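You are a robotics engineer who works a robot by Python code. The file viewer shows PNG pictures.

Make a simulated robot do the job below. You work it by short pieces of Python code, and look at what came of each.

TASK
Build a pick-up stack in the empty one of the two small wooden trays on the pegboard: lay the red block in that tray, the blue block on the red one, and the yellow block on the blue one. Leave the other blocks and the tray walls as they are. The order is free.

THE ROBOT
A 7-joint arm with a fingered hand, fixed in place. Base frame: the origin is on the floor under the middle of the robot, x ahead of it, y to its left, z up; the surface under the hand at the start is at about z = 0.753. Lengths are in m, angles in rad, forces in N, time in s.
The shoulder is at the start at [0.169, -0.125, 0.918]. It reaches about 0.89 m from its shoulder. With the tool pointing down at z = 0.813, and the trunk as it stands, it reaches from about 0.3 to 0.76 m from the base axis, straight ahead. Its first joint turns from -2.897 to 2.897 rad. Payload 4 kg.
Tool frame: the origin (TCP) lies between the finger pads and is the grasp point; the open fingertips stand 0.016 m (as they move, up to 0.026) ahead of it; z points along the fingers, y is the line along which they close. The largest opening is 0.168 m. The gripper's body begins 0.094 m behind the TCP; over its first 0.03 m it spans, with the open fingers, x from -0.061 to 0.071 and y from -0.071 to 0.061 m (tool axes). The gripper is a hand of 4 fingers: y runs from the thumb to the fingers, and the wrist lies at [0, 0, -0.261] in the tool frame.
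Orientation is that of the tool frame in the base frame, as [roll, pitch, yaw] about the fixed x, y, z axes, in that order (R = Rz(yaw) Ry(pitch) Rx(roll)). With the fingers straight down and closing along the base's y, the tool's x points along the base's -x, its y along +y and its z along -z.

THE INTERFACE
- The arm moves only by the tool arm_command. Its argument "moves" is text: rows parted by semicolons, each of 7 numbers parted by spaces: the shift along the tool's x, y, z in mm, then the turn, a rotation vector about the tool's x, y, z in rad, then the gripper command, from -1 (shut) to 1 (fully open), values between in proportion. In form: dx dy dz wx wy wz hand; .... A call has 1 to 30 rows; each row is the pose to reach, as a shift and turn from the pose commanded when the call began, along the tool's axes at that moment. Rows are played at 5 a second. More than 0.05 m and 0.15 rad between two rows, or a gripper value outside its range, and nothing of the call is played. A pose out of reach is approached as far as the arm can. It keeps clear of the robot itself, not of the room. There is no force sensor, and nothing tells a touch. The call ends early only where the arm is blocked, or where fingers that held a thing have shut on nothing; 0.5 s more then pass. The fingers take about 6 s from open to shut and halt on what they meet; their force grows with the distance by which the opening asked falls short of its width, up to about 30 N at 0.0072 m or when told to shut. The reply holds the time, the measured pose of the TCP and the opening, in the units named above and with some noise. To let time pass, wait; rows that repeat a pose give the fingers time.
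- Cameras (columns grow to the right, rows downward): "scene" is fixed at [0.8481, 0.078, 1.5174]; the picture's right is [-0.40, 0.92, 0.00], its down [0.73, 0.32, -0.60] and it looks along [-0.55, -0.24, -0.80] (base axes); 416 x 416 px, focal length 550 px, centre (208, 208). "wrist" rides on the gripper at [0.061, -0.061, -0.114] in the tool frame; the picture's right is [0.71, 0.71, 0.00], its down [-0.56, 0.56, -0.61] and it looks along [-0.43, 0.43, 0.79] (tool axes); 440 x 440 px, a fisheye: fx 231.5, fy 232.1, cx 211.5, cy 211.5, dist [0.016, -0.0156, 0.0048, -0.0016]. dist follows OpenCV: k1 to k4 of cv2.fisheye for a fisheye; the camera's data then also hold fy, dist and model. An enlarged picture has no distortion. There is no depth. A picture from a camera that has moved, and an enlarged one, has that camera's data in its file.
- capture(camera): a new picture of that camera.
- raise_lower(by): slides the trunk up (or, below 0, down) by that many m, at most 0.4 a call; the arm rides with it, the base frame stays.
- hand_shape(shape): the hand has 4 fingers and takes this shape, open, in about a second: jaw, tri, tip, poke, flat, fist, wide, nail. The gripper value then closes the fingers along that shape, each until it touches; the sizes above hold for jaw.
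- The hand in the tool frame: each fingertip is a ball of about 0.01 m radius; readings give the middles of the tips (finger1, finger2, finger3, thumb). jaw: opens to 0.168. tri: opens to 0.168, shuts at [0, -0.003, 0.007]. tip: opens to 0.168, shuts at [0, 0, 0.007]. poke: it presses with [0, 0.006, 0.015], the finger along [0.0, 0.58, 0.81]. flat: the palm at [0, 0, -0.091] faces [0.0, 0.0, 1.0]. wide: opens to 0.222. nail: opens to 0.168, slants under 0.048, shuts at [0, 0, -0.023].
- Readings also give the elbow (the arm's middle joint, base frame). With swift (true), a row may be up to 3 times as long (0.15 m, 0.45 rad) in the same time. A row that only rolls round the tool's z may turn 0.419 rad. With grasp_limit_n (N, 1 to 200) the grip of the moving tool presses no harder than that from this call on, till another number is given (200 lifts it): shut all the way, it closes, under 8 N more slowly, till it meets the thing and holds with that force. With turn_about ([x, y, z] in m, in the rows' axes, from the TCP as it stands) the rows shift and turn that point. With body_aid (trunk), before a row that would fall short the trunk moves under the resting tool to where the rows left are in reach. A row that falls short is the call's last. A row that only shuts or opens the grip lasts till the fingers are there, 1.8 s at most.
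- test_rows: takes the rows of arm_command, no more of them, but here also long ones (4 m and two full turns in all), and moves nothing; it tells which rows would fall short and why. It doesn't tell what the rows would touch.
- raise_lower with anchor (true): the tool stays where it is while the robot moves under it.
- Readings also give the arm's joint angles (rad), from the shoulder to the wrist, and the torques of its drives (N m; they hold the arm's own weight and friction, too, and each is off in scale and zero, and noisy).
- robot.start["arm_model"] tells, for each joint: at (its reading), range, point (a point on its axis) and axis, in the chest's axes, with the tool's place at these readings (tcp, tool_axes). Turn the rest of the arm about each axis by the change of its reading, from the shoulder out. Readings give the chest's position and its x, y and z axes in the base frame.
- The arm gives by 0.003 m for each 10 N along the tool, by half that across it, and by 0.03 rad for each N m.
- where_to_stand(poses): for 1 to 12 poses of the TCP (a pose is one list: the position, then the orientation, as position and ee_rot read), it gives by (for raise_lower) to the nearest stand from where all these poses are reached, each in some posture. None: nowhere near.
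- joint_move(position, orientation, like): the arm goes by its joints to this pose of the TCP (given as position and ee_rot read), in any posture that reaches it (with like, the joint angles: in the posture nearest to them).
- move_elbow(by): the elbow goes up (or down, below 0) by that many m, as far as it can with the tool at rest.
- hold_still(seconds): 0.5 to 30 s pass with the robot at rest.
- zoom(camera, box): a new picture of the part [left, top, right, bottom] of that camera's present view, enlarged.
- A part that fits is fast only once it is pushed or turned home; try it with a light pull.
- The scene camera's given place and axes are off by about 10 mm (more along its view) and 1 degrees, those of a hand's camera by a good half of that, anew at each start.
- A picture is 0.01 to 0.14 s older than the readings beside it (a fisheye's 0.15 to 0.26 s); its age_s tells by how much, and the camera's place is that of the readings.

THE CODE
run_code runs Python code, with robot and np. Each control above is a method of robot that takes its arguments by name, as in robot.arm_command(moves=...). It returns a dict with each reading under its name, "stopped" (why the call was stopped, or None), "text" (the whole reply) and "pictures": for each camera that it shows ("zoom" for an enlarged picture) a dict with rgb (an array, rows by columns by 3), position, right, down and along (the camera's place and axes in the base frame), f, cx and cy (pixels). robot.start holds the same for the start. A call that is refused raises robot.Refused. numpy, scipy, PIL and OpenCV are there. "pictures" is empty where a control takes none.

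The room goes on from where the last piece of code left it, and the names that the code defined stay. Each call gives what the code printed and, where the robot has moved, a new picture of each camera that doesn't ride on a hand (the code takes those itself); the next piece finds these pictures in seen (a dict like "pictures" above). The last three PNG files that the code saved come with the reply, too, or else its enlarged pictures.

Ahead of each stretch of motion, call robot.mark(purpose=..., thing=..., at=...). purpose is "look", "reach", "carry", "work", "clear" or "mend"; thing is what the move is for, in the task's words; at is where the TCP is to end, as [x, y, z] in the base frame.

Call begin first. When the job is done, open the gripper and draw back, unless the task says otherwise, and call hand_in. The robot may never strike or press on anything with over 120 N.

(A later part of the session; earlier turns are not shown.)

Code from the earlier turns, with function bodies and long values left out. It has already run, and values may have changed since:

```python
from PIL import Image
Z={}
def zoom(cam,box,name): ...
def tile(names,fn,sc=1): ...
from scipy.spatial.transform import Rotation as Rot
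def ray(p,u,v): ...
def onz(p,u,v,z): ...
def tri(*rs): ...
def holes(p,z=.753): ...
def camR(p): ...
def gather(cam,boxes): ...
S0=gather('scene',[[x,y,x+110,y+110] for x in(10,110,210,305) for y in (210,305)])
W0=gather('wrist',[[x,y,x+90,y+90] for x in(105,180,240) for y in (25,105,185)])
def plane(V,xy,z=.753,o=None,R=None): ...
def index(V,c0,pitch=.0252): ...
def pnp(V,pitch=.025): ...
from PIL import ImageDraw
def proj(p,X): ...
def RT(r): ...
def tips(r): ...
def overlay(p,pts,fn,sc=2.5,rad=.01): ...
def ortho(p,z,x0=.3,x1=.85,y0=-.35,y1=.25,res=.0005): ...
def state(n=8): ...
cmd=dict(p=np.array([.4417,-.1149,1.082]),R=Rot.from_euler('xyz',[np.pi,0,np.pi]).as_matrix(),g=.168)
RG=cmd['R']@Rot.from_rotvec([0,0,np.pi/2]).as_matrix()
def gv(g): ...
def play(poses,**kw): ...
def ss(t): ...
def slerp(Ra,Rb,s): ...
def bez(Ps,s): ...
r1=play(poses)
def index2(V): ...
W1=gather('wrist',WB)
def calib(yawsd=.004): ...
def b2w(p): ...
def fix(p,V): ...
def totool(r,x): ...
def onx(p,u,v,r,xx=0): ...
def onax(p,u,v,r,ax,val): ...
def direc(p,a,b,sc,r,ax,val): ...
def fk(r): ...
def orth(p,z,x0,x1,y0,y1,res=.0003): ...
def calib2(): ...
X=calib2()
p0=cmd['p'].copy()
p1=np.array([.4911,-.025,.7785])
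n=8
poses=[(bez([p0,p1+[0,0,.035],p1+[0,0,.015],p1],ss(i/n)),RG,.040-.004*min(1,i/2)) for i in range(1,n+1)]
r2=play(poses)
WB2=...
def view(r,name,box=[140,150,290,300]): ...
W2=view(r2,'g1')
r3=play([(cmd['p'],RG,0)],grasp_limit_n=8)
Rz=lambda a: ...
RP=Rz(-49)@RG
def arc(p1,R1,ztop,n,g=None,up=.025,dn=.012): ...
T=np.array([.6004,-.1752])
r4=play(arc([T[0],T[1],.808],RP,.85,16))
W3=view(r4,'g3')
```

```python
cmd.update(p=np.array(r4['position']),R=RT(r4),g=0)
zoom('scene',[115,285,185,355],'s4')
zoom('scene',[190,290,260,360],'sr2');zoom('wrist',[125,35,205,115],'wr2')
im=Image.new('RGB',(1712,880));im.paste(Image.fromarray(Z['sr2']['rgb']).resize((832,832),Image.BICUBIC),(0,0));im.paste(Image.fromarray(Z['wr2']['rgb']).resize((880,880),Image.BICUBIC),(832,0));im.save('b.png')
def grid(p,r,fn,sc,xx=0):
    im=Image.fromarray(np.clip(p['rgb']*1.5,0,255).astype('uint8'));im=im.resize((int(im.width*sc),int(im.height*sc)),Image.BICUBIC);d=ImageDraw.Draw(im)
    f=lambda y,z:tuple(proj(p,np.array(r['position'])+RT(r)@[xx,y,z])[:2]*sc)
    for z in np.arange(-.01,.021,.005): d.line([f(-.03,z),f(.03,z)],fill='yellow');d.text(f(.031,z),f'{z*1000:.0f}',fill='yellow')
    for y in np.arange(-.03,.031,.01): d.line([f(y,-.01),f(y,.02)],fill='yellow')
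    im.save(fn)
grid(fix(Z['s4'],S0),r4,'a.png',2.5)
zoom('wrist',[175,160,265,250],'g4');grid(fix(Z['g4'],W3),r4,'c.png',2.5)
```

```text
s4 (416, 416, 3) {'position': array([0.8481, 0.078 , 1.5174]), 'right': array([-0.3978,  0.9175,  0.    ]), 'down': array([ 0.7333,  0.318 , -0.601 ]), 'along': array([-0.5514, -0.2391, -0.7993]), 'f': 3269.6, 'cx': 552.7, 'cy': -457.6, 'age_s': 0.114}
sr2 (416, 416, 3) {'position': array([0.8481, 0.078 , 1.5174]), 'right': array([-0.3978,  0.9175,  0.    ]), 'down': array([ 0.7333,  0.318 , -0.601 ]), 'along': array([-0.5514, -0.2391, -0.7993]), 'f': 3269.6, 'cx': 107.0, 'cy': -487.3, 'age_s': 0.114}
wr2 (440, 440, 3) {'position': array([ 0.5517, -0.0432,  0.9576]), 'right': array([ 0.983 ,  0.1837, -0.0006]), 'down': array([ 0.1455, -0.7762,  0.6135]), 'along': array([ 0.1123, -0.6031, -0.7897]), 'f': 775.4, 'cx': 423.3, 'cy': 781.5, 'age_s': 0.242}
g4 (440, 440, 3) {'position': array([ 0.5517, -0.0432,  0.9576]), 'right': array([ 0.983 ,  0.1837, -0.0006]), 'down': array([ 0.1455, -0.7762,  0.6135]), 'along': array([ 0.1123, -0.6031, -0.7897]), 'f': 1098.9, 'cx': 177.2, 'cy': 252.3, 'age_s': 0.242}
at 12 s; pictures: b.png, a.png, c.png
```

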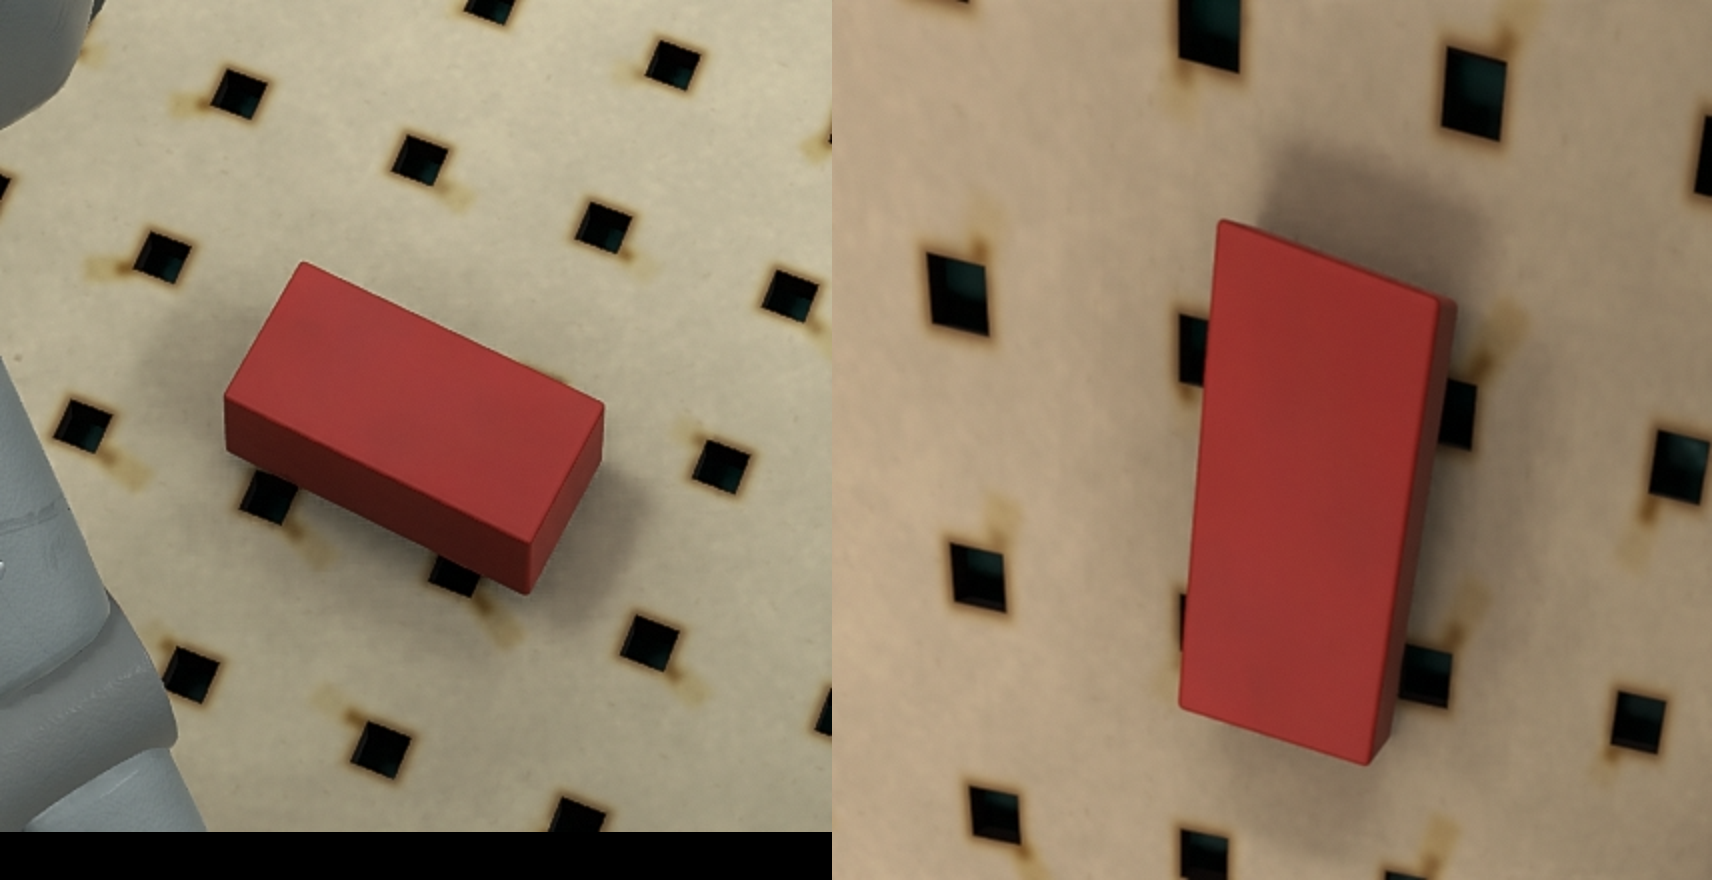

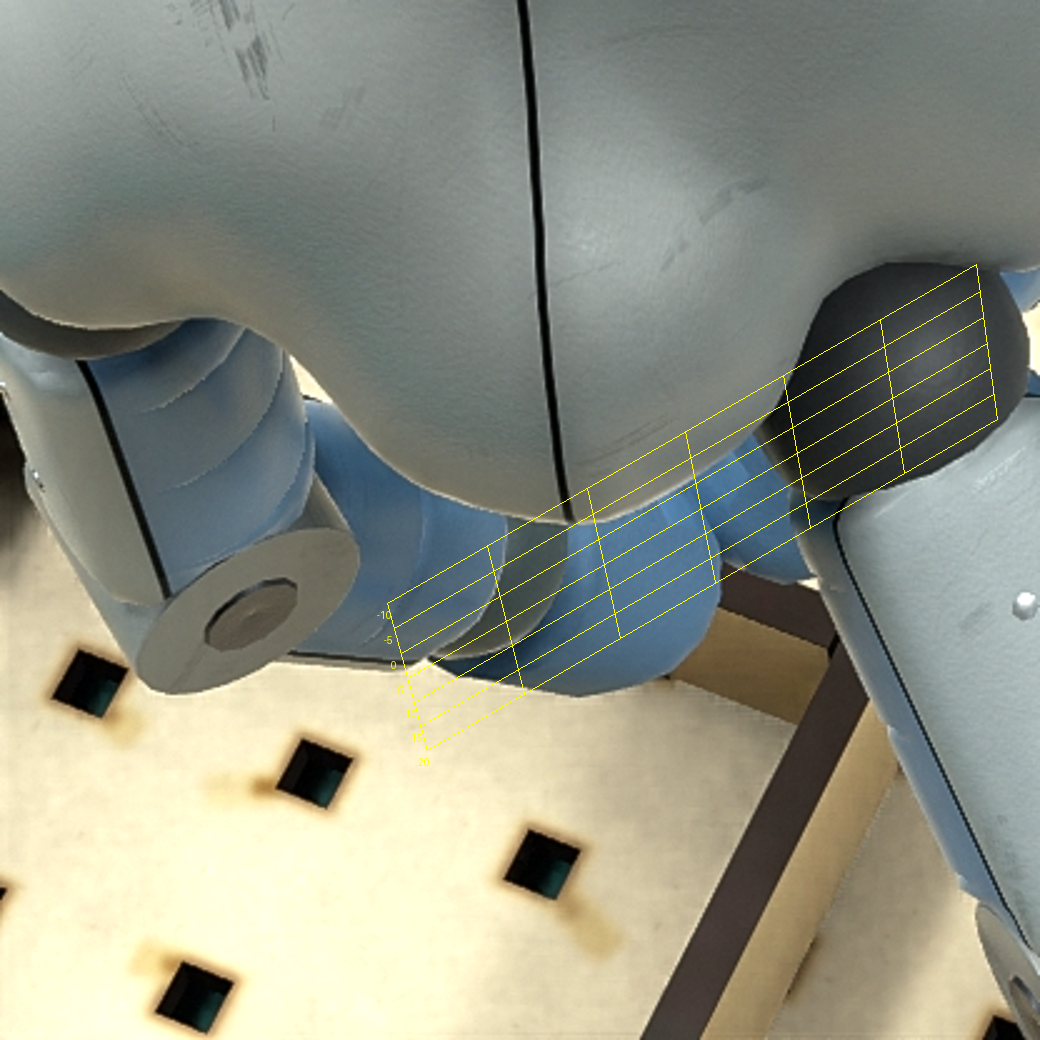

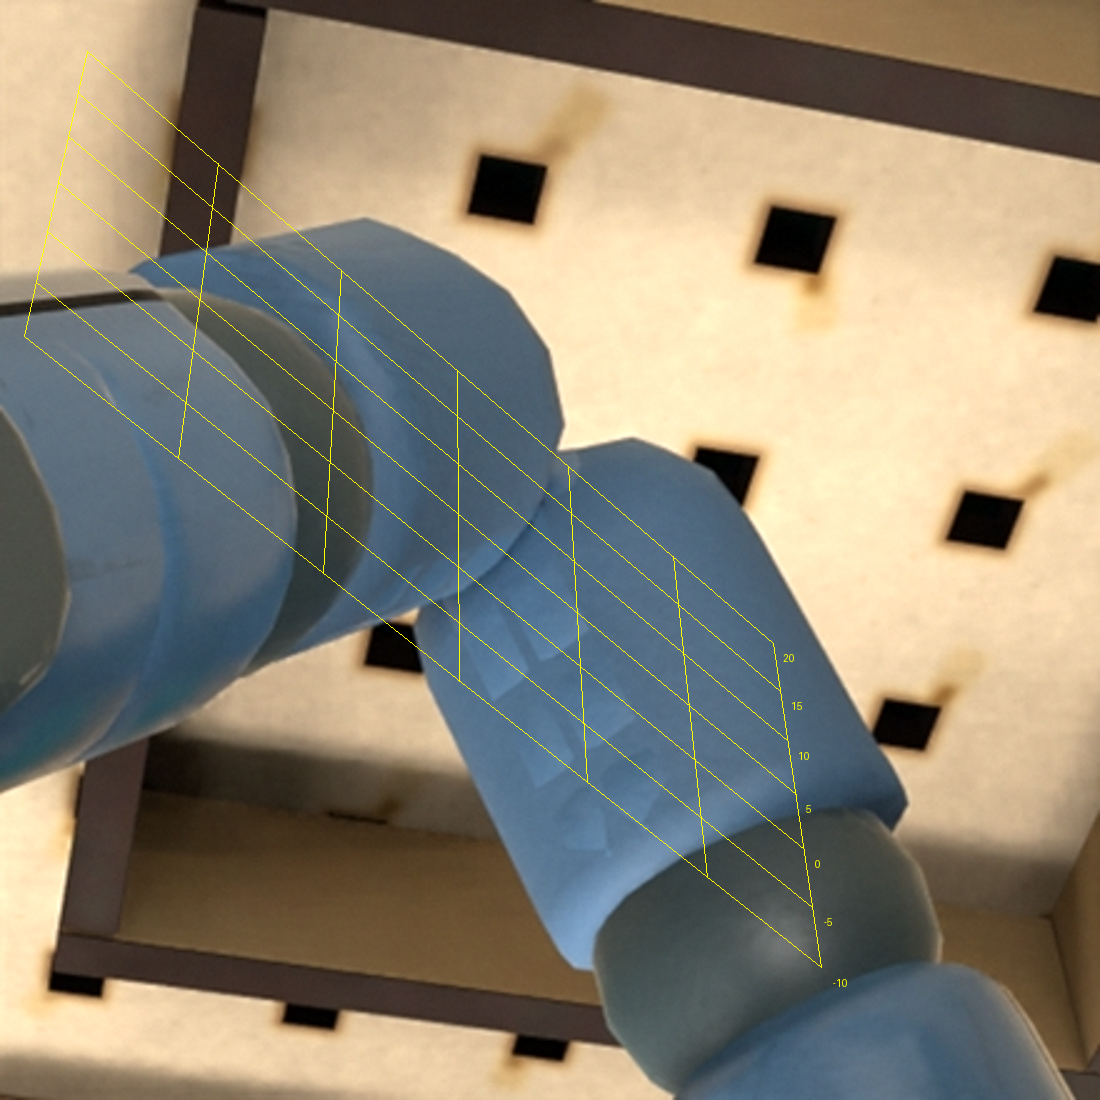

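```python
views=[W0,W1,W2,W3]
X=calib2();O=X[:3].copy()
xs=[]
for a,b in [((302,261),(1179,707)),((605,404),(1218,218)),((531,542),(1438,297)),((224,395),(1368,766))]:
    x,e=tri(ray(fix(Z['sr2'],S0),a[0]/2,a[1]/2),ray(fix(Z['wr2'],W3),(b[0]-832)/2,b[1]/2));xs.append(x);print(x-O,np.array(e))
xs=np.array(xs);L=(xs[1]+xs[2]-xs[0]-xs[3])/2;print(xs.mean(0),xs.mean(0)-O,np.degrees(np.arctan2(-L[0],L[1])),np.linalg.norm(L),np.linalg.norm(xs[2]+xs[3]-xs[0]-xs[1])/2)
RED=xs.mean(0)-O;REDYAW=np.degrees(np.arctan2(-L[0],L[1]))
def enh(n,box,size=800,lo=30,hi=130):
    im=Image.fromarray(Z[n]['rgb']).crop(box).resize((size,size),Image.BICUBIC)
    return np.clip((np.array(im).astype(float)-lo)/(hi-lo)*255,0,255).astype('uint8')
Image.fromarray(np.concatenate([enh('w2',(40,40,250,250),lo=30,hi=115),enh('g1',(235,165,365,295),lo=30,hi=115)],1)).save('a.png')
Image.fromarray(np.concatenate([enh('g2',(120,50,340,270),lo=20,hi=125),enh('g4',(110,70,350,310),lo=30,hi=115)],1)).save('b.png')
zoom('scene',[188,366,232,410],'s5');zoom('scene',[138,305,178,345],'s6')
Image.fromarray(np.concatenate([enh('s5',(0,0,416,416),lo=20,hi=170),enh('s6',(0,0,416,416),lo=20,hi=150)],1)).save('c.png')
```

```text
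x [ 0.6007 -0.1748  0.7611  0.0004  1.      0.0019 -0.0055 -0.0079 -0.0064  0.0028 -0.009 ]
sd [0.0004 0.0005 0.001  0.0036 1.     0.0003 0.0006 0.001  0.001  0.0024 0.003 ]
res [-0.5 -2.3 -0.4  0.7 -0.4  0.1  0.1 -1.8 -0.3  0.5  0.6  0.3  0.2  1.5  1.5 -0.4  0.5 -0.4  1.5 -1.1 -0.8 -0.2 -0.5  0.2  0.3 -0.9 -1.3 -0.6  0.3 -0.9 -0.2
 -0.5 -0.6  0.1  0.  -0.1 -0.5  1.8  1.7 -0.3]
[-0.0993  0.0945  0.0148] [0. 0.]
[-0.0956  0.136   0.015 ] [0.0001 0.0001]
[-0.075   0.1343  0.0157] [0.0001 0.0001]
[-0.0787  0.0928  0.0156] [0. 0.]
[ 0.5135 -0.0604  0.7763] [-0.0872  0.1144  0.0153] -5.093935313722571 0.041682499484153576 0.020673974473765337
s5 (416, 416, 3) {'position': array([0.8481, 0.078 , 1.5174]), 'right': array([-0.3978,  0.9175,  0.    ]), 'down': array([ 0.7333,  0.318 , -0.601 ]), 'along': array([-0.5514, -0.2391, -0.7993]), 'f': 5201.6, 'cx': 189.1, 'cy': -1493.8, 'age_s': 0.114}
s6 (416, 416, 3) {'position': array([0.8481, 0.078 , 1.5174]), 'right': array([-0.3978,  0.9175,  0.    ]), 'down': array([ 0.7333,  0.318 , -0.601 ]), 'along': array([-0.5514, -0.2391, -0.7993]), 'f': 5721.8, 'cx': 728.0, 'cy': -1008.8, 'age_s': 0.114}
at 12 s; pictures: a.png, b.png, c.png
```

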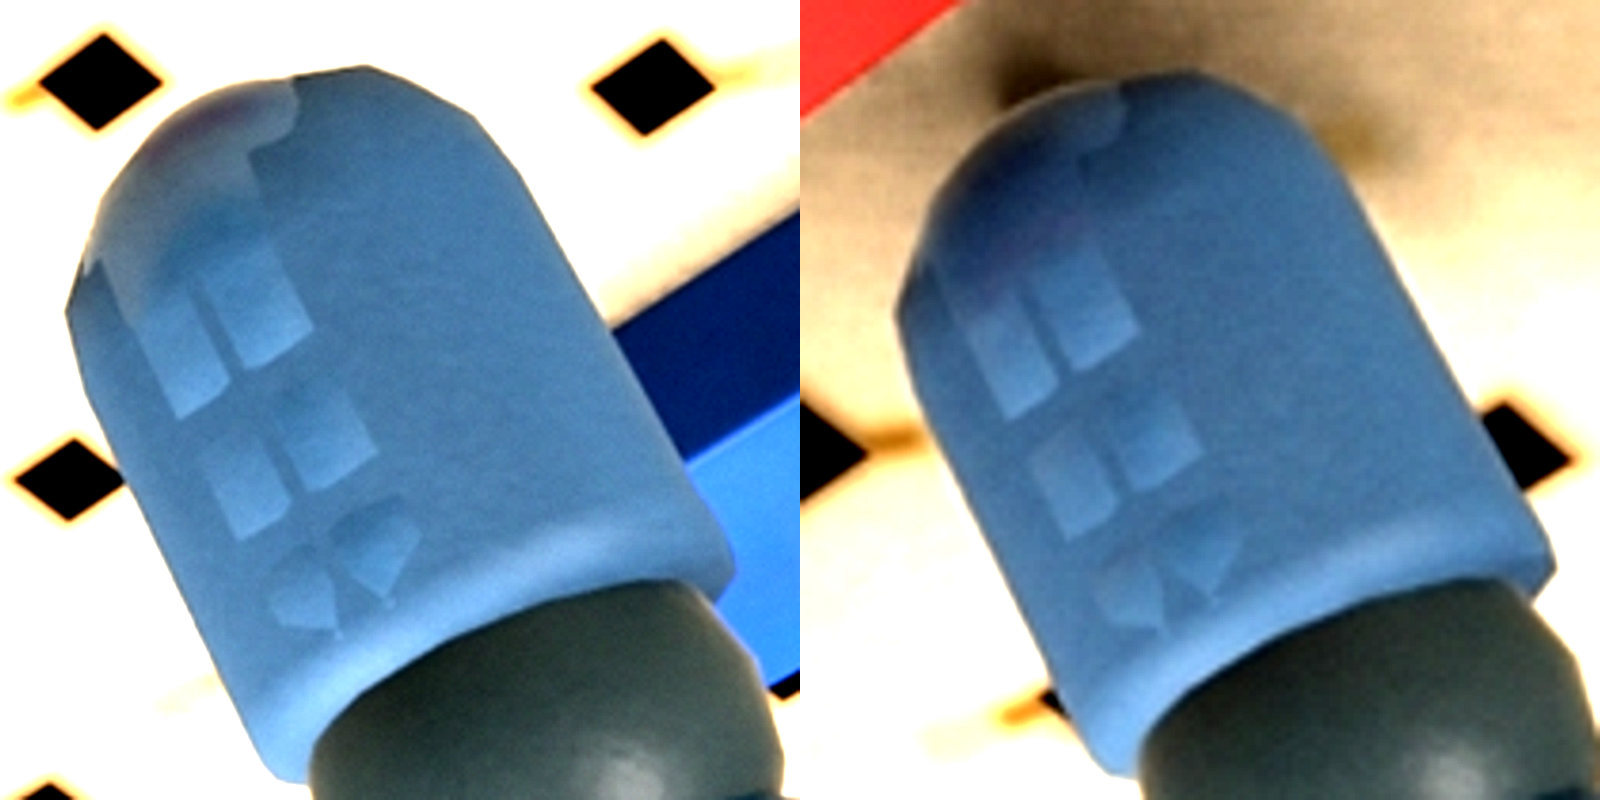

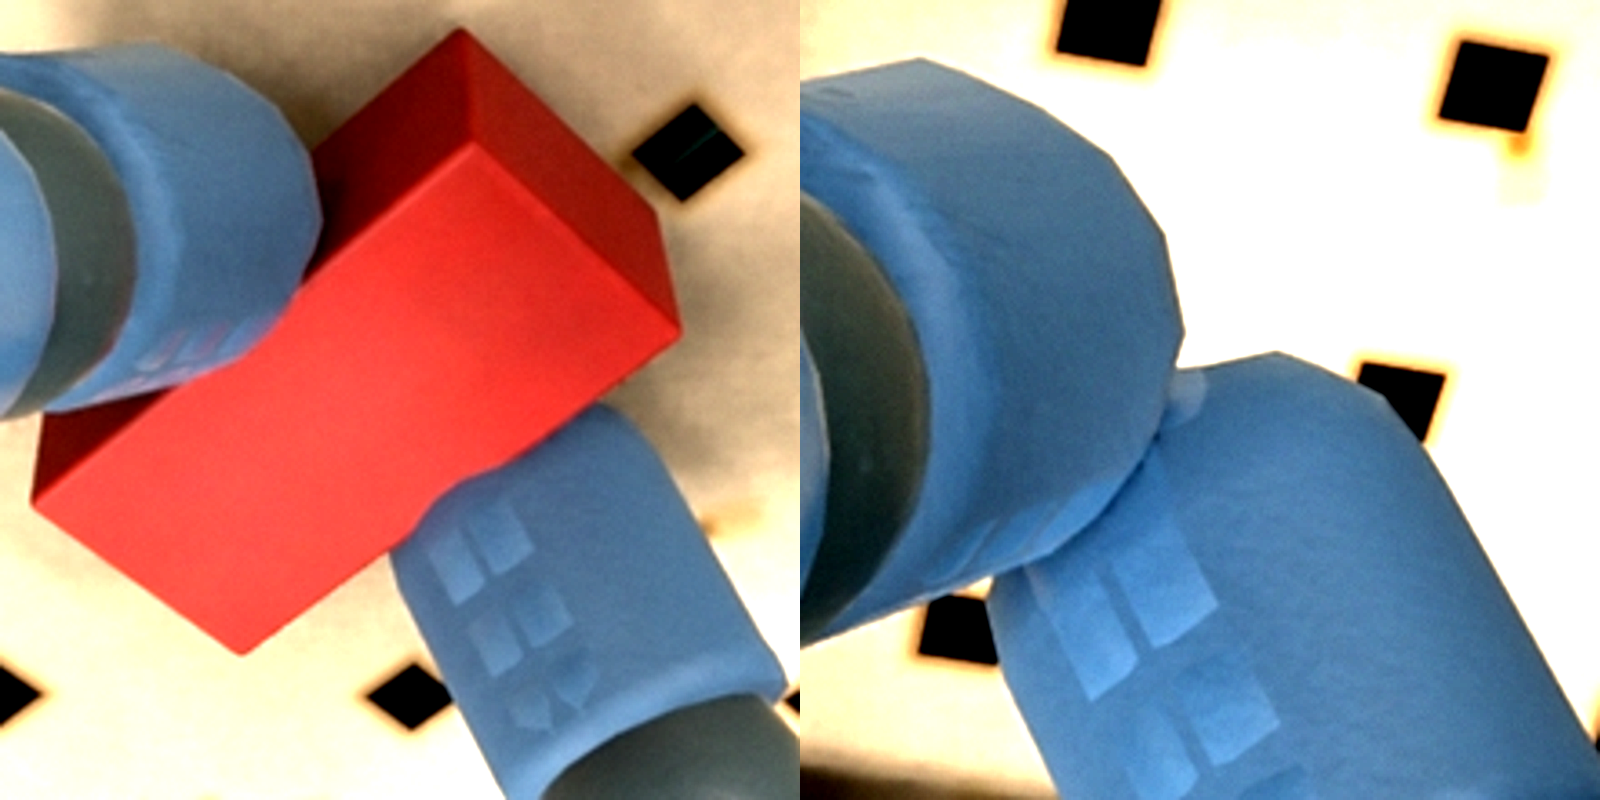

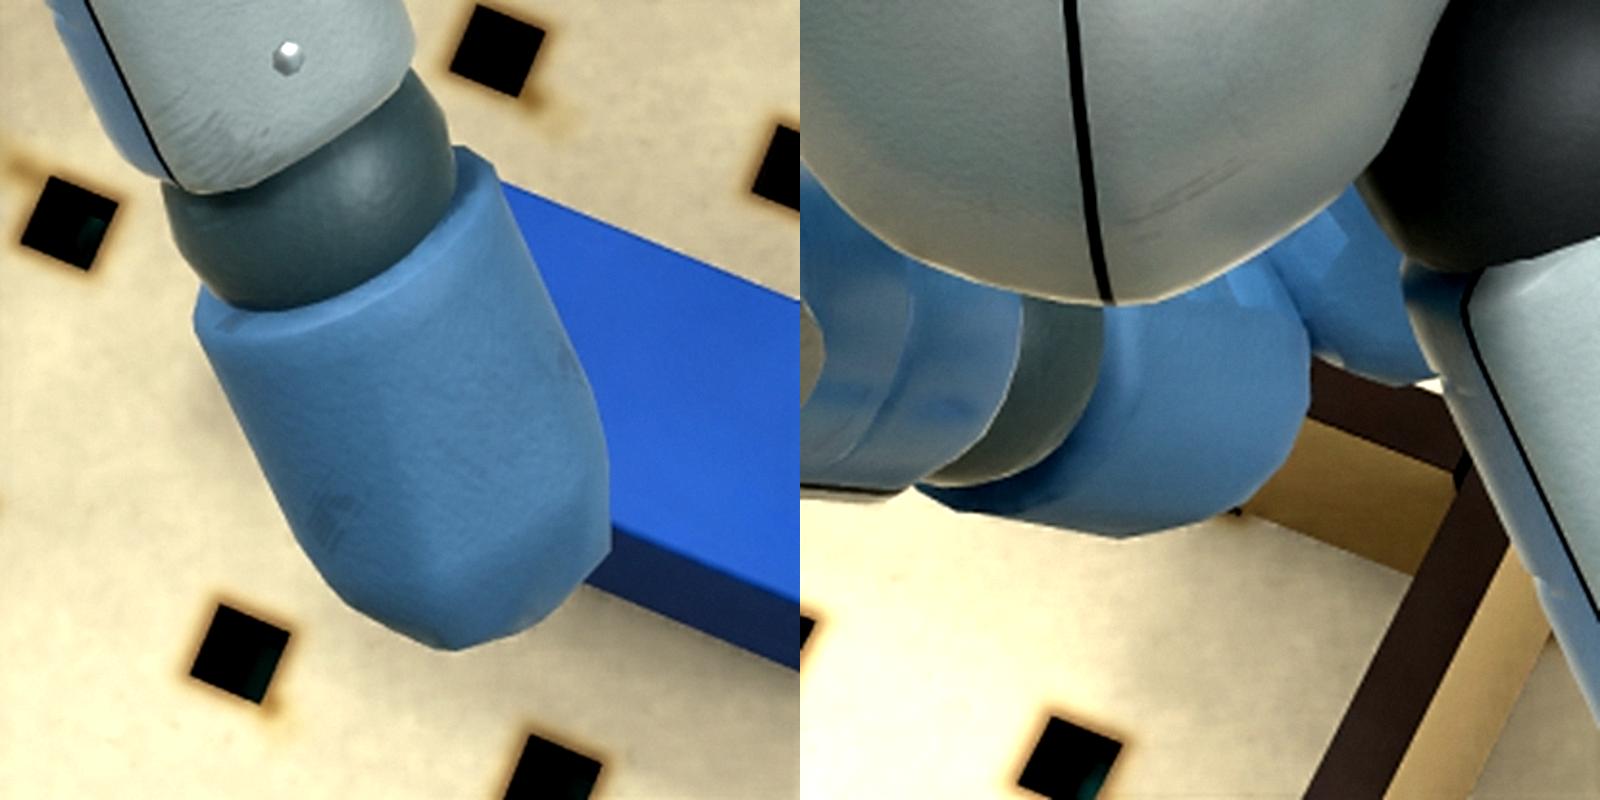

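```python
g2=fix(Z['g2'],W2)
def e2z(u,v,box,size=800): return box[0]+u*(box[2]-box[0])/size,box[1]+v*(box[3]-box[1])/size
bx=(120,50,340,270)
top=[e2z(*q,bx) for q in[(474,143),(682,330),(242,657),(31,499)]];bot=[e2z(*q,bx) for q in[(461,27),(656,208)]]
for q in top: print('top',onz(g2,*q,O[2]+.015)-O)
for q in bot: print('bot',onz(g2,*q,O[2])-O)
for q in[(415,525),(432,500),(455,483),(480,472),(500,466)]: print('bite',onz(g2,*e2z(*q,bx),O[2]+.015)-O)
print('tips',tips(r3)-O)
# silhouette of the ball
for n,V,r,box,pts in[('w2',W1,r1,(40,40,250,250),[(97,225),(125,170),(165,125),(215,93),(280,78)]),('g1',W2,r2,(235,165,365,295),[(130,215),(150,178),(180,140),(220,107),(270,87),(310,82)])]:
    p=fix(Z[n],V)
    for dz in(0,.001,.002,.003,.004):
        c=tips(r)[1]+[0,0,dz]
        print(n,dz,[round(np.linalg.norm(np.cross(c-o,d))*1000,2) for o,d in[ray(p,*e2z(*q,box)) for q in pts]])
Image.fromarray(enh('g2',(200,150,290,240),1000,lo=20,hi=125)).save('a.png')
print(robot.hold_still.__doc__)
```

```text
top [-0.1175  0.1697  0.015 ]
top [-0.0971  0.17    0.015 ]
top [-0.0969  0.1274  0.015 ]
top [-0.118   0.1277  0.015 ]
bot [-0.1179  0.1698  0.    ]
bot [-0.0974  0.1701  0.    ]
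bite [-0.0972  0.1456  0.015 ]
bite [-0.098  0.148  0.015]
bite [-0.098   0.1503  0.015 ]
bite [-0.0976  0.1522  0.015 ]
bite [-0.097   0.1536  0.015 ]
tips [[-0.1098  0.2656  0.0232]
 [-0.0908  0.1497  0.0108]
 [-0.1097  0.0331  0.024 ]
 [-0.1268  0.1497  0.011 ]]
w2 0 [np.float64(7.91), np.float64(7.54), np.float64(7.44), np.float64(7.54), np.float64(7.71)]
w2 0.001 [np.float64(8.09), np.float64(7.93), np.float64(7.98), np.float64(8.16), np.float64(8.33)]
w2 0.002 [np.float64(8.32), np.float64(8.34), np.float64(8.52), np.float64(8.77), np.float64(8.95)]
w2 0.003 [np.float64(8.6), np.float64(8.79), np.float64(9.08), np.float64(9.39), np.float64(9.58)]
w2 0.004 [np.float64(8.92), np.float64(9.26), np.float64(9.65), np.float64(10.01), np.float64(10.2)]
g1 0 [np.float64(8.38), np.float64(8.16), np.float64(8.07), np.float64(8.12), np.float64(8.14), np.float64(8.15)]
g1 0.001 [np.float64(8.62), np.float64(8.53), np.float64(8.56), np.float64(8.7), np.float64(8.76), np.float64(8.77)]
g1 0.002 [np.float64(8.9), np.float64(8.93), np.float64(9.07), np.float64(9.29), np.float64(9.39), np.float64(9.39)]
g1 0.003 [np.float64(9.22), np.float64(9.35), np.float64(9.59), np.float64(9.88), np.float64(10.01), np.float64(10.02)]
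g1 0.004 [np.float64(9.58), np.float64(9.8), np.float64(10.13), np.float64(10.48), np.float64(10.63), np.float64(10.64)]
None
at 12 s; pictures: a.png
```

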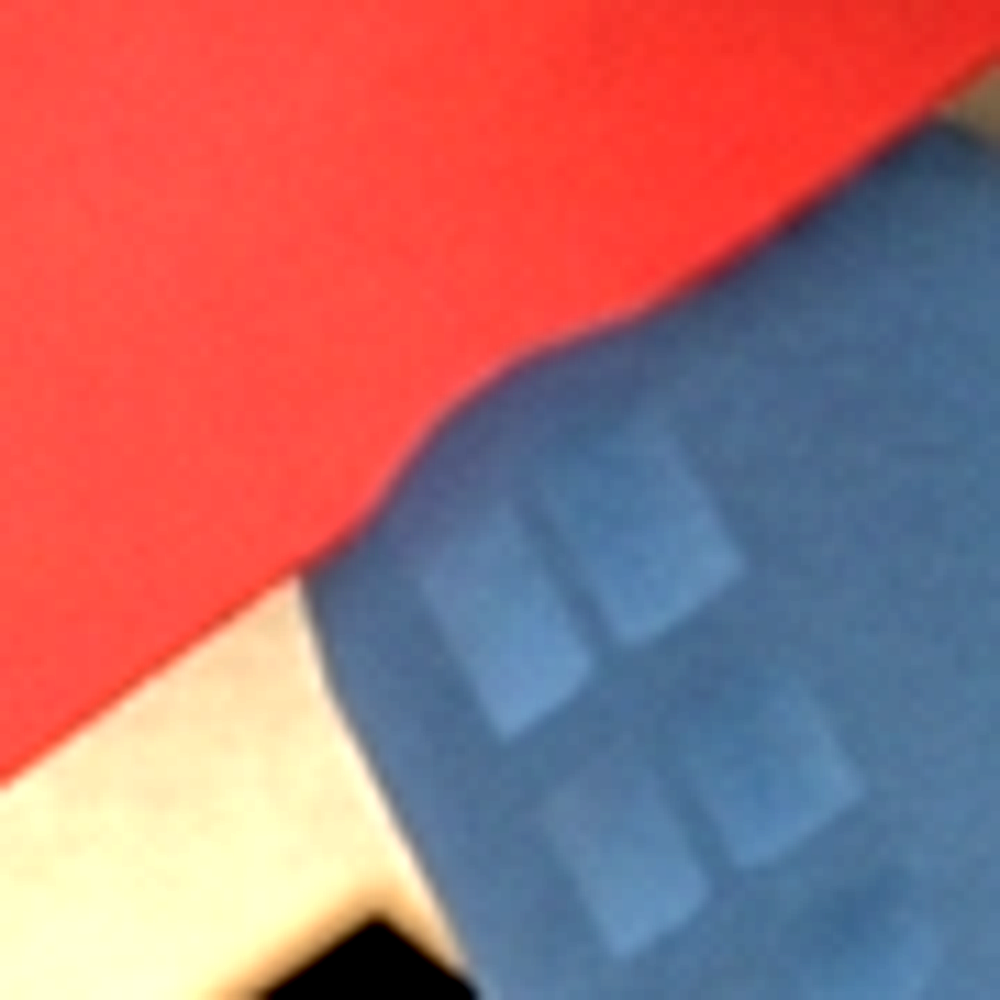

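```python
OE=np.array([.5995,-.175])
tilt=lambda a:Rot.from_rotvec([0,np.radians(a),0]).as_matrix()
R2=Rz(REDYAW)@RG@tilt(2.5)
print('finger1 offset',R2@[.124,0,-.0125])
assert (R2@[.124,0,0])[2]>0
p0=cmd['p'].copy();p1=np.r_[OE+RED[:2],.7768];n=13
poses=[(bez([p0,p1+[0,0,.07],p1+[0,0,.05],p1+[0,0,.02],p1],ss(i/n)),slerp(cmd['R'],R2,ss(i/8.5)),.036) for i in range(1,n+1)]
robot.mark(purpose='mend',thing='red block',at=p1.tolist())
r5=play(poses)
W4=view(r5,'g5')
overlay(fix(Z['g5'],W4),tips(r5),'a.png')
zoom('scene',[135,206,345,416],'sh2');tile(['sh2'],'b.png',2.5)
```

```text
finger1 offset [0.011  0.1228 0.0179]
stopped: None | cmd [ 0.5123 -0.0606  0.7768]
clock: 14.8
position: [0.5116, -0.0606, 0.7768]
ee_rot: [3.14, -0.04, 1.479]
finger_gap: 0.0348
shape: tip
fingertips: [[0.1242, 0.0002, -0.0129], [-0.0002, 0.0278, 0.0063], [-0.1243, 0.0002, -0.0132], [-0.0002, -0.0276, 0.0068]]
joint angles: [0.604, -0.667, 0.284, 2.182, -0.049, 0.667, 0.185]
joint torques: [0.36, 0.28, -10.73, -4.55, -0.02, 0.02, -0.03]
elbow: [0.3065, -0.0891, 1.2417]
joints allow a turn about the tool's z of: [3.142, -3.316]
trunk travel left (down, up): [-0.482, 0.108]
chest position: [0.0009, 0.0002, 0.9978]
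chest axes: [[1.0, 0.0, 0.0], [0.0, 1.0, 0.0], [0.0, 0.0, 1.0]]
lattice offset [0.0032 0.0002]
resid [0.0011 0.0006] 70 70
O from this view [ 0.6004 -0.175   0.7608]
sh2 (416, 416, 3) {'position': array([0.8481, 0.078 , 1.5174]), 'right': array([-0.3978,  0.9175,  0.    ]), 'down': array([ 0.7333,  0.318 , -0.601 ]), 'along': array([-0.5514, -0.2391, -0.7993]), 'f': 1089.9, 'cx': 144.6, 'cy': 4.0, 'age_s': 0.105}
at 15 s; pictures: scene, a.png, b.png
```

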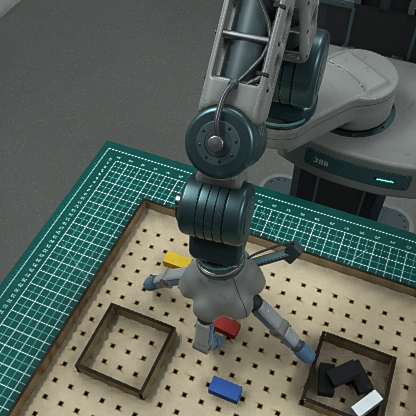

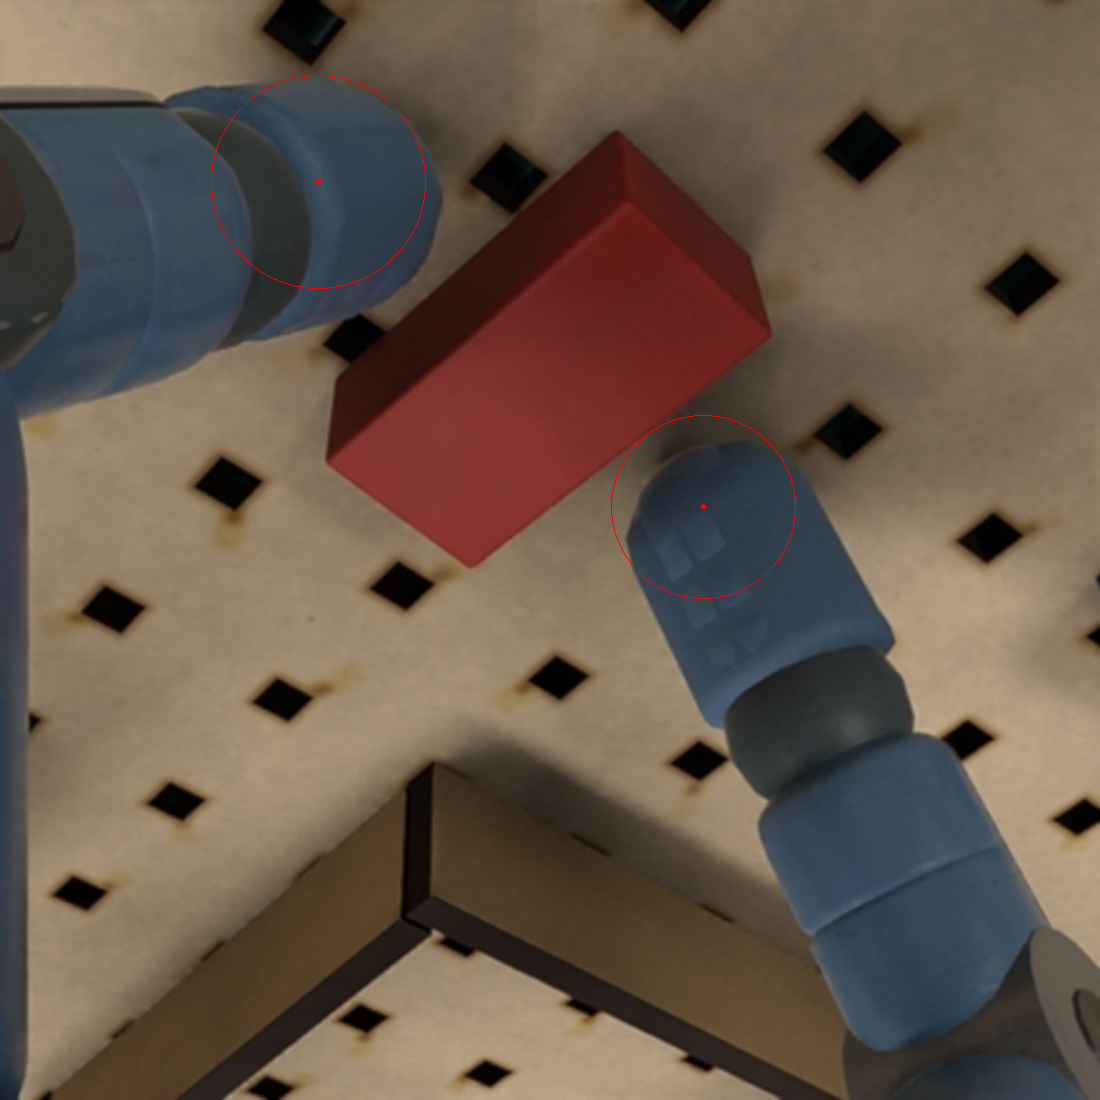

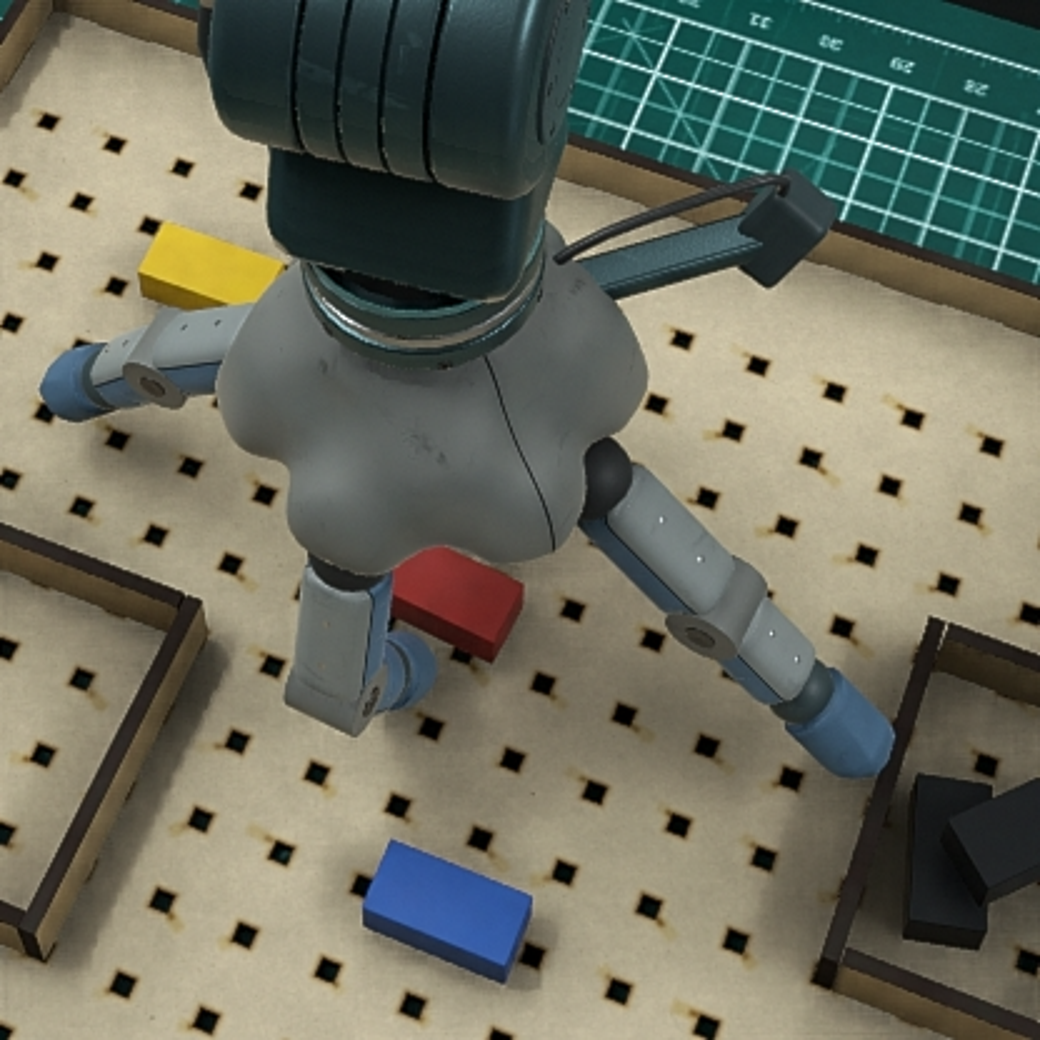

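```python
pg=cmd['p']+[.0005,0,-.001]
r6=play([(pg,R2,.030),(pg,R2,0)],grasp_limit_n=4)
zoom('wrist',[140,150,290,300],'g6');tile(['g6'],'a.png',2.5)
```

```text
stopped: None | cmd [ 0.5128 -0.0606  0.7758]
clock: 16.5
position: [0.5134, -0.0604, 0.7769]
ee_rot: [3.139, -0.04, 1.479]
finger_gap: 0.0192
shape: tip
fingertips: [[0.1148, -0.0006, -0.0046], [-0.0006, 0.019, 0.0066], [-0.1147, 0.0004, -0.006], [-0.0003, -0.0181, 0.0064]]
joint angles: [0.604, -0.667, 0.288, 2.182, -0.049, 0.663, 0.185]
joint torques: [0.09, 0.36, -10.67, -4.82, -0.09, 0.13, -0.03]
elbow: [0.3062, -0.087, 1.2397]
joints allow a turn about the tool's z of: [3.142, -3.316]
trunk travel left (down, up): [-0.482, 0.108]
chest position: [0.0009, 0.0002, 0.9978]
chest axes: [[1.0, 0.0, 0.0], [0.0, 1.0, 0.0], [0.0, 0.0, 1.0]]
g6 (440, 440, 3) {'position': array([0.4568, 0.0006, 0.8933]), 'right': array([0.7696, 0.6378, 0.0311]), 'down': array([ 0.4995, -0.6316,  0.5931]), 'along': array([ 0.3979, -0.4408, -0.8046]), 'f': 623.3, 'cx': 208.7, 'cy': 177.8, 'age_s': 0.23}
at 16 s; pictures: scene, a.png
```

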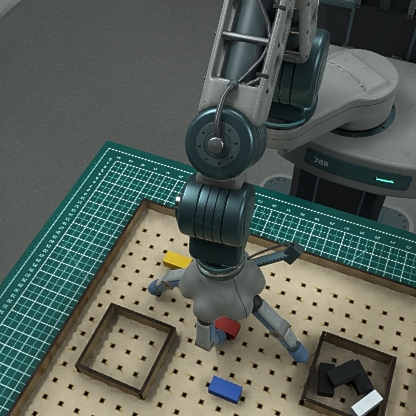

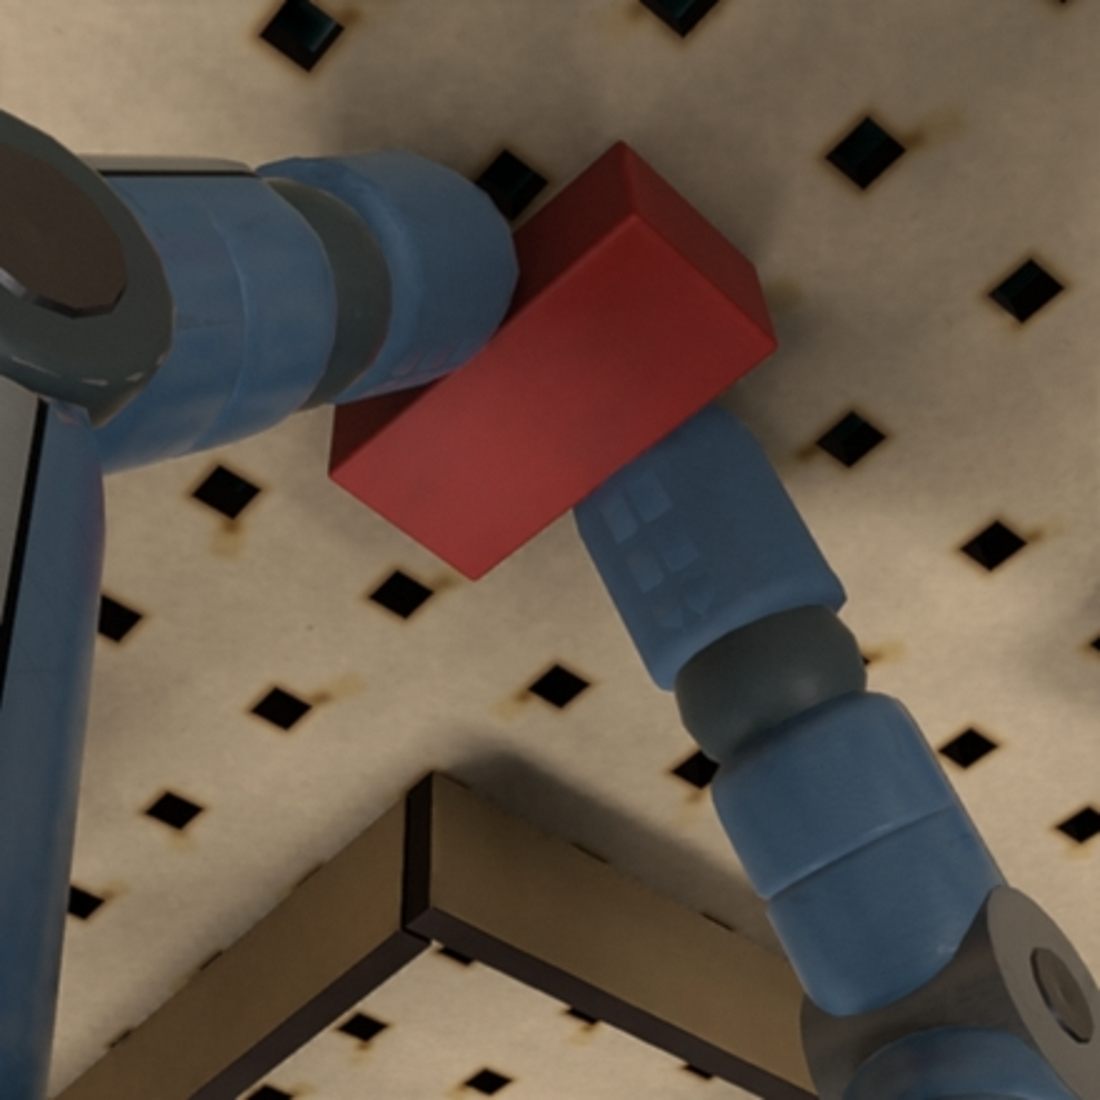

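```python
robot.mark(purpose='carry',thing='red block',at=[.5995,-.175,.777])
p0=cmd['p'].copy()
r7=play([(p0+[0,0,z],R2,0) for z in(.003,.009,.017,.025,.030)])
zoom('wrist',[140,150,290,300],'g7');tile(['g6','g7'],'a.png',2)
```

```text
stopped: None | cmd [ 0.5128 -0.0606  0.8058]
clock: 17.9
position: [0.5124, -0.0609, 0.8064]
ee_rot: [3.139, -0.04, 1.479]
finger_gap: 0.0192
shape: tip
fingertips: [[0.1072, -0.0001, 0.0], [-0.0006, 0.019, 0.0066], [-0.1066, 0.0006, 0.0001], [-0.0003, -0.0181, 0.0064]]
joint angles: [0.602, -0.661, 0.206, 2.162, -0.054, 0.764, 0.188]
joint torques: [-0.04, 0.42, -10.5, -5.56, -0.1, 0.17, -0.04]
elbow: [0.287, -0.0891, 1.2512]
joints allow a turn about the tool's z of: [3.142, -3.316]
trunk travel left (down, up): [-0.482, 0.108]
chest position: [0.001, 0.0002, 0.9978]
chest axes: [[1.0, 0.0, -0.0001], [0.0, 1.0, 0.0], [0.0001, 0.0, 1.0]]
g7 (440, 440, 3) {'position': array([0.4559, 0.0001, 0.9227]), 'right': array([0.7694, 0.6381, 0.0293]), 'down': array([ 0.4999, -0.63  ,  0.5945]), 'along': array([ 0.3978, -0.4427, -0.8036]), 'f': 623.3, 'cx': 208.7, 'cy': 177.8, 'age_s': 0.217}
at 18 s; pictures: scene, a.png
```

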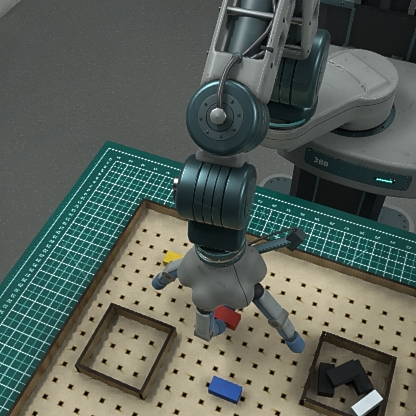

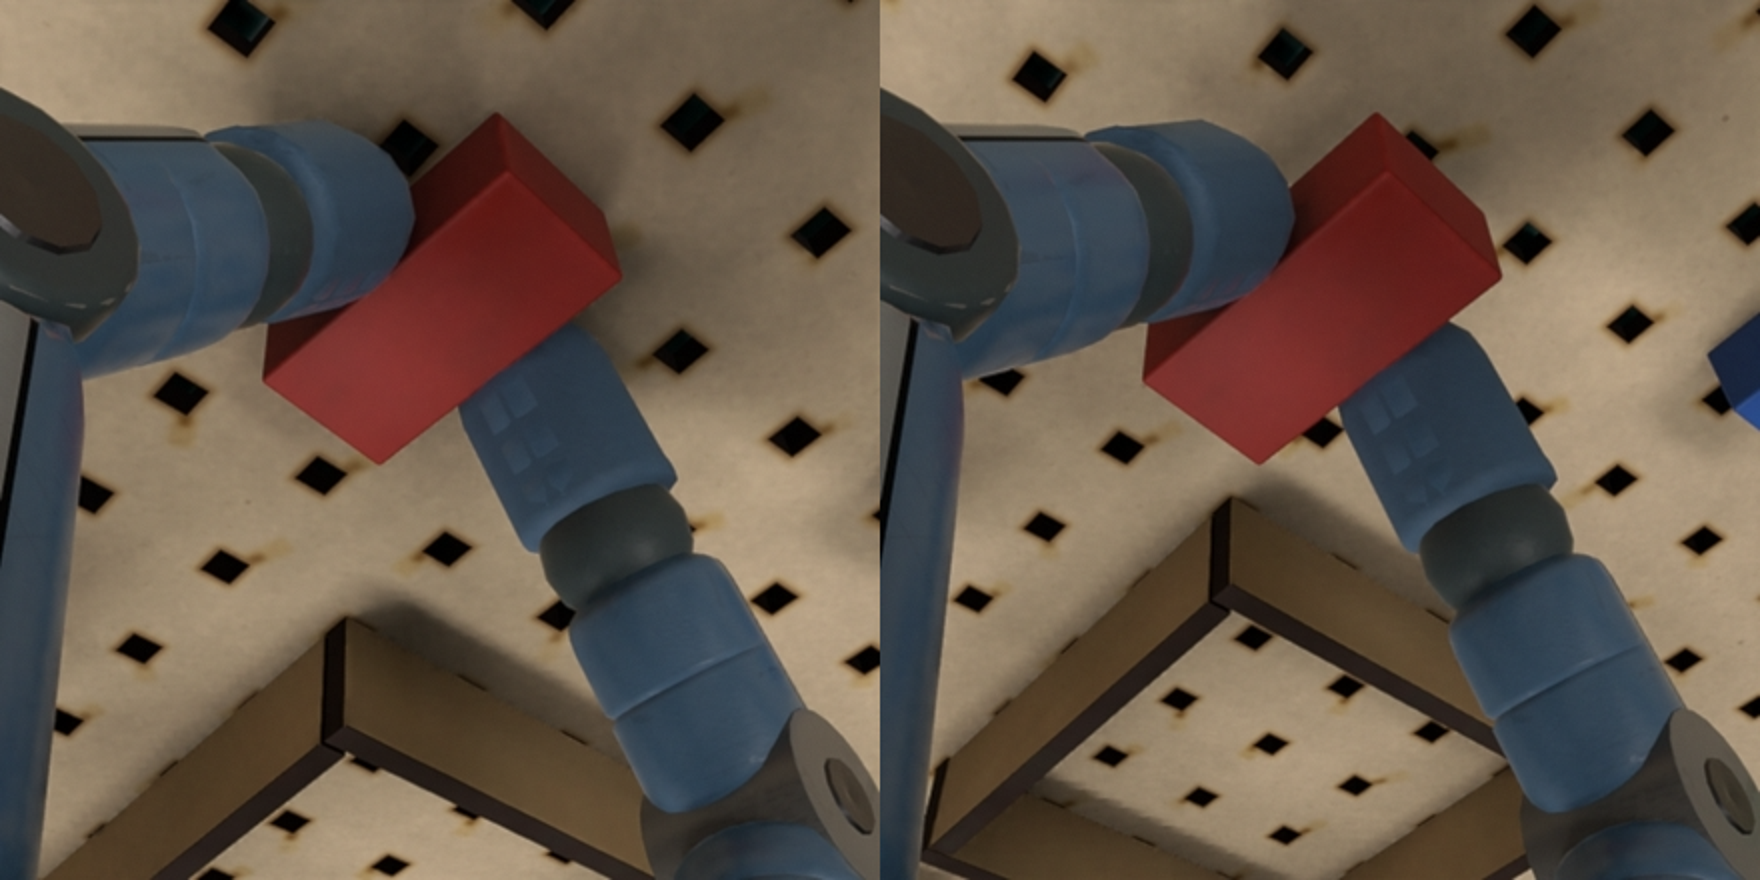

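```python
RP=Rz(-50)@RG@tilt(1.5)
p0=cmd['p'].copy();p1=np.r_[OE,.817];n=11
poses=[]
for i in range(1,n+1):
    s=ss(i/n);poses.append((bez([p0,p0+[0,0,.03],p1+[0,0,.015],p1],s),slerp(cmd['R'],RP,ss((i-.5)/(n-1))),0))
r8=play(poses)
W5=view(r8,'g8');tile(['g7','g8'],'a.png',2)
Image.fromarray(robot.capture(camera='wrist')['pictures']['wrist']['rgb']).resize((1100,1100),Image.BICUBIC).save('b.png')
```

```text
stopped: None | cmd [ 0.5995 -0.175   0.817 ]
clock: 20.6
position: [0.5984, -0.176, 0.8188]
ee_rot: [3.137, -0.025, 0.696]
finger_gap: 0.0192
shape: tip
fingertips: [[0.1072, -0.0001, 0.0], [-0.0006, 0.019, 0.0066], [-0.1066, 0.0006, 0.0001], [-0.0003, -0.0181, 0.0064]]
joint angles: [0.567, -0.337, 0.463, 1.73, -0.033, 0.932, 0.67]
joint torques: [-0.38, 0.12, -13.63, -6.19, 0.09, 0.13, -0.06]
elbow: [0.345, -0.1242, 1.2164]
joints allow a turn about the tool's z of: [2.443, -3.84]
trunk travel left (down, up): [-0.482, 0.108]
chest position: [0.0011, 0.0002, 0.9978]
chest axes: [[1.0, 0.0, -0.0002], [0.0, 1.0, 0.0], [0.0002, 0.0, 1.0]]
lattice offset [ 0.0002 -0.0037]
resid [0.0006 0.0005] 69 69
O from this view [ 0.5986 -0.1753  0.7611]
at 21 s; pictures: scene, a.png, b.png
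```

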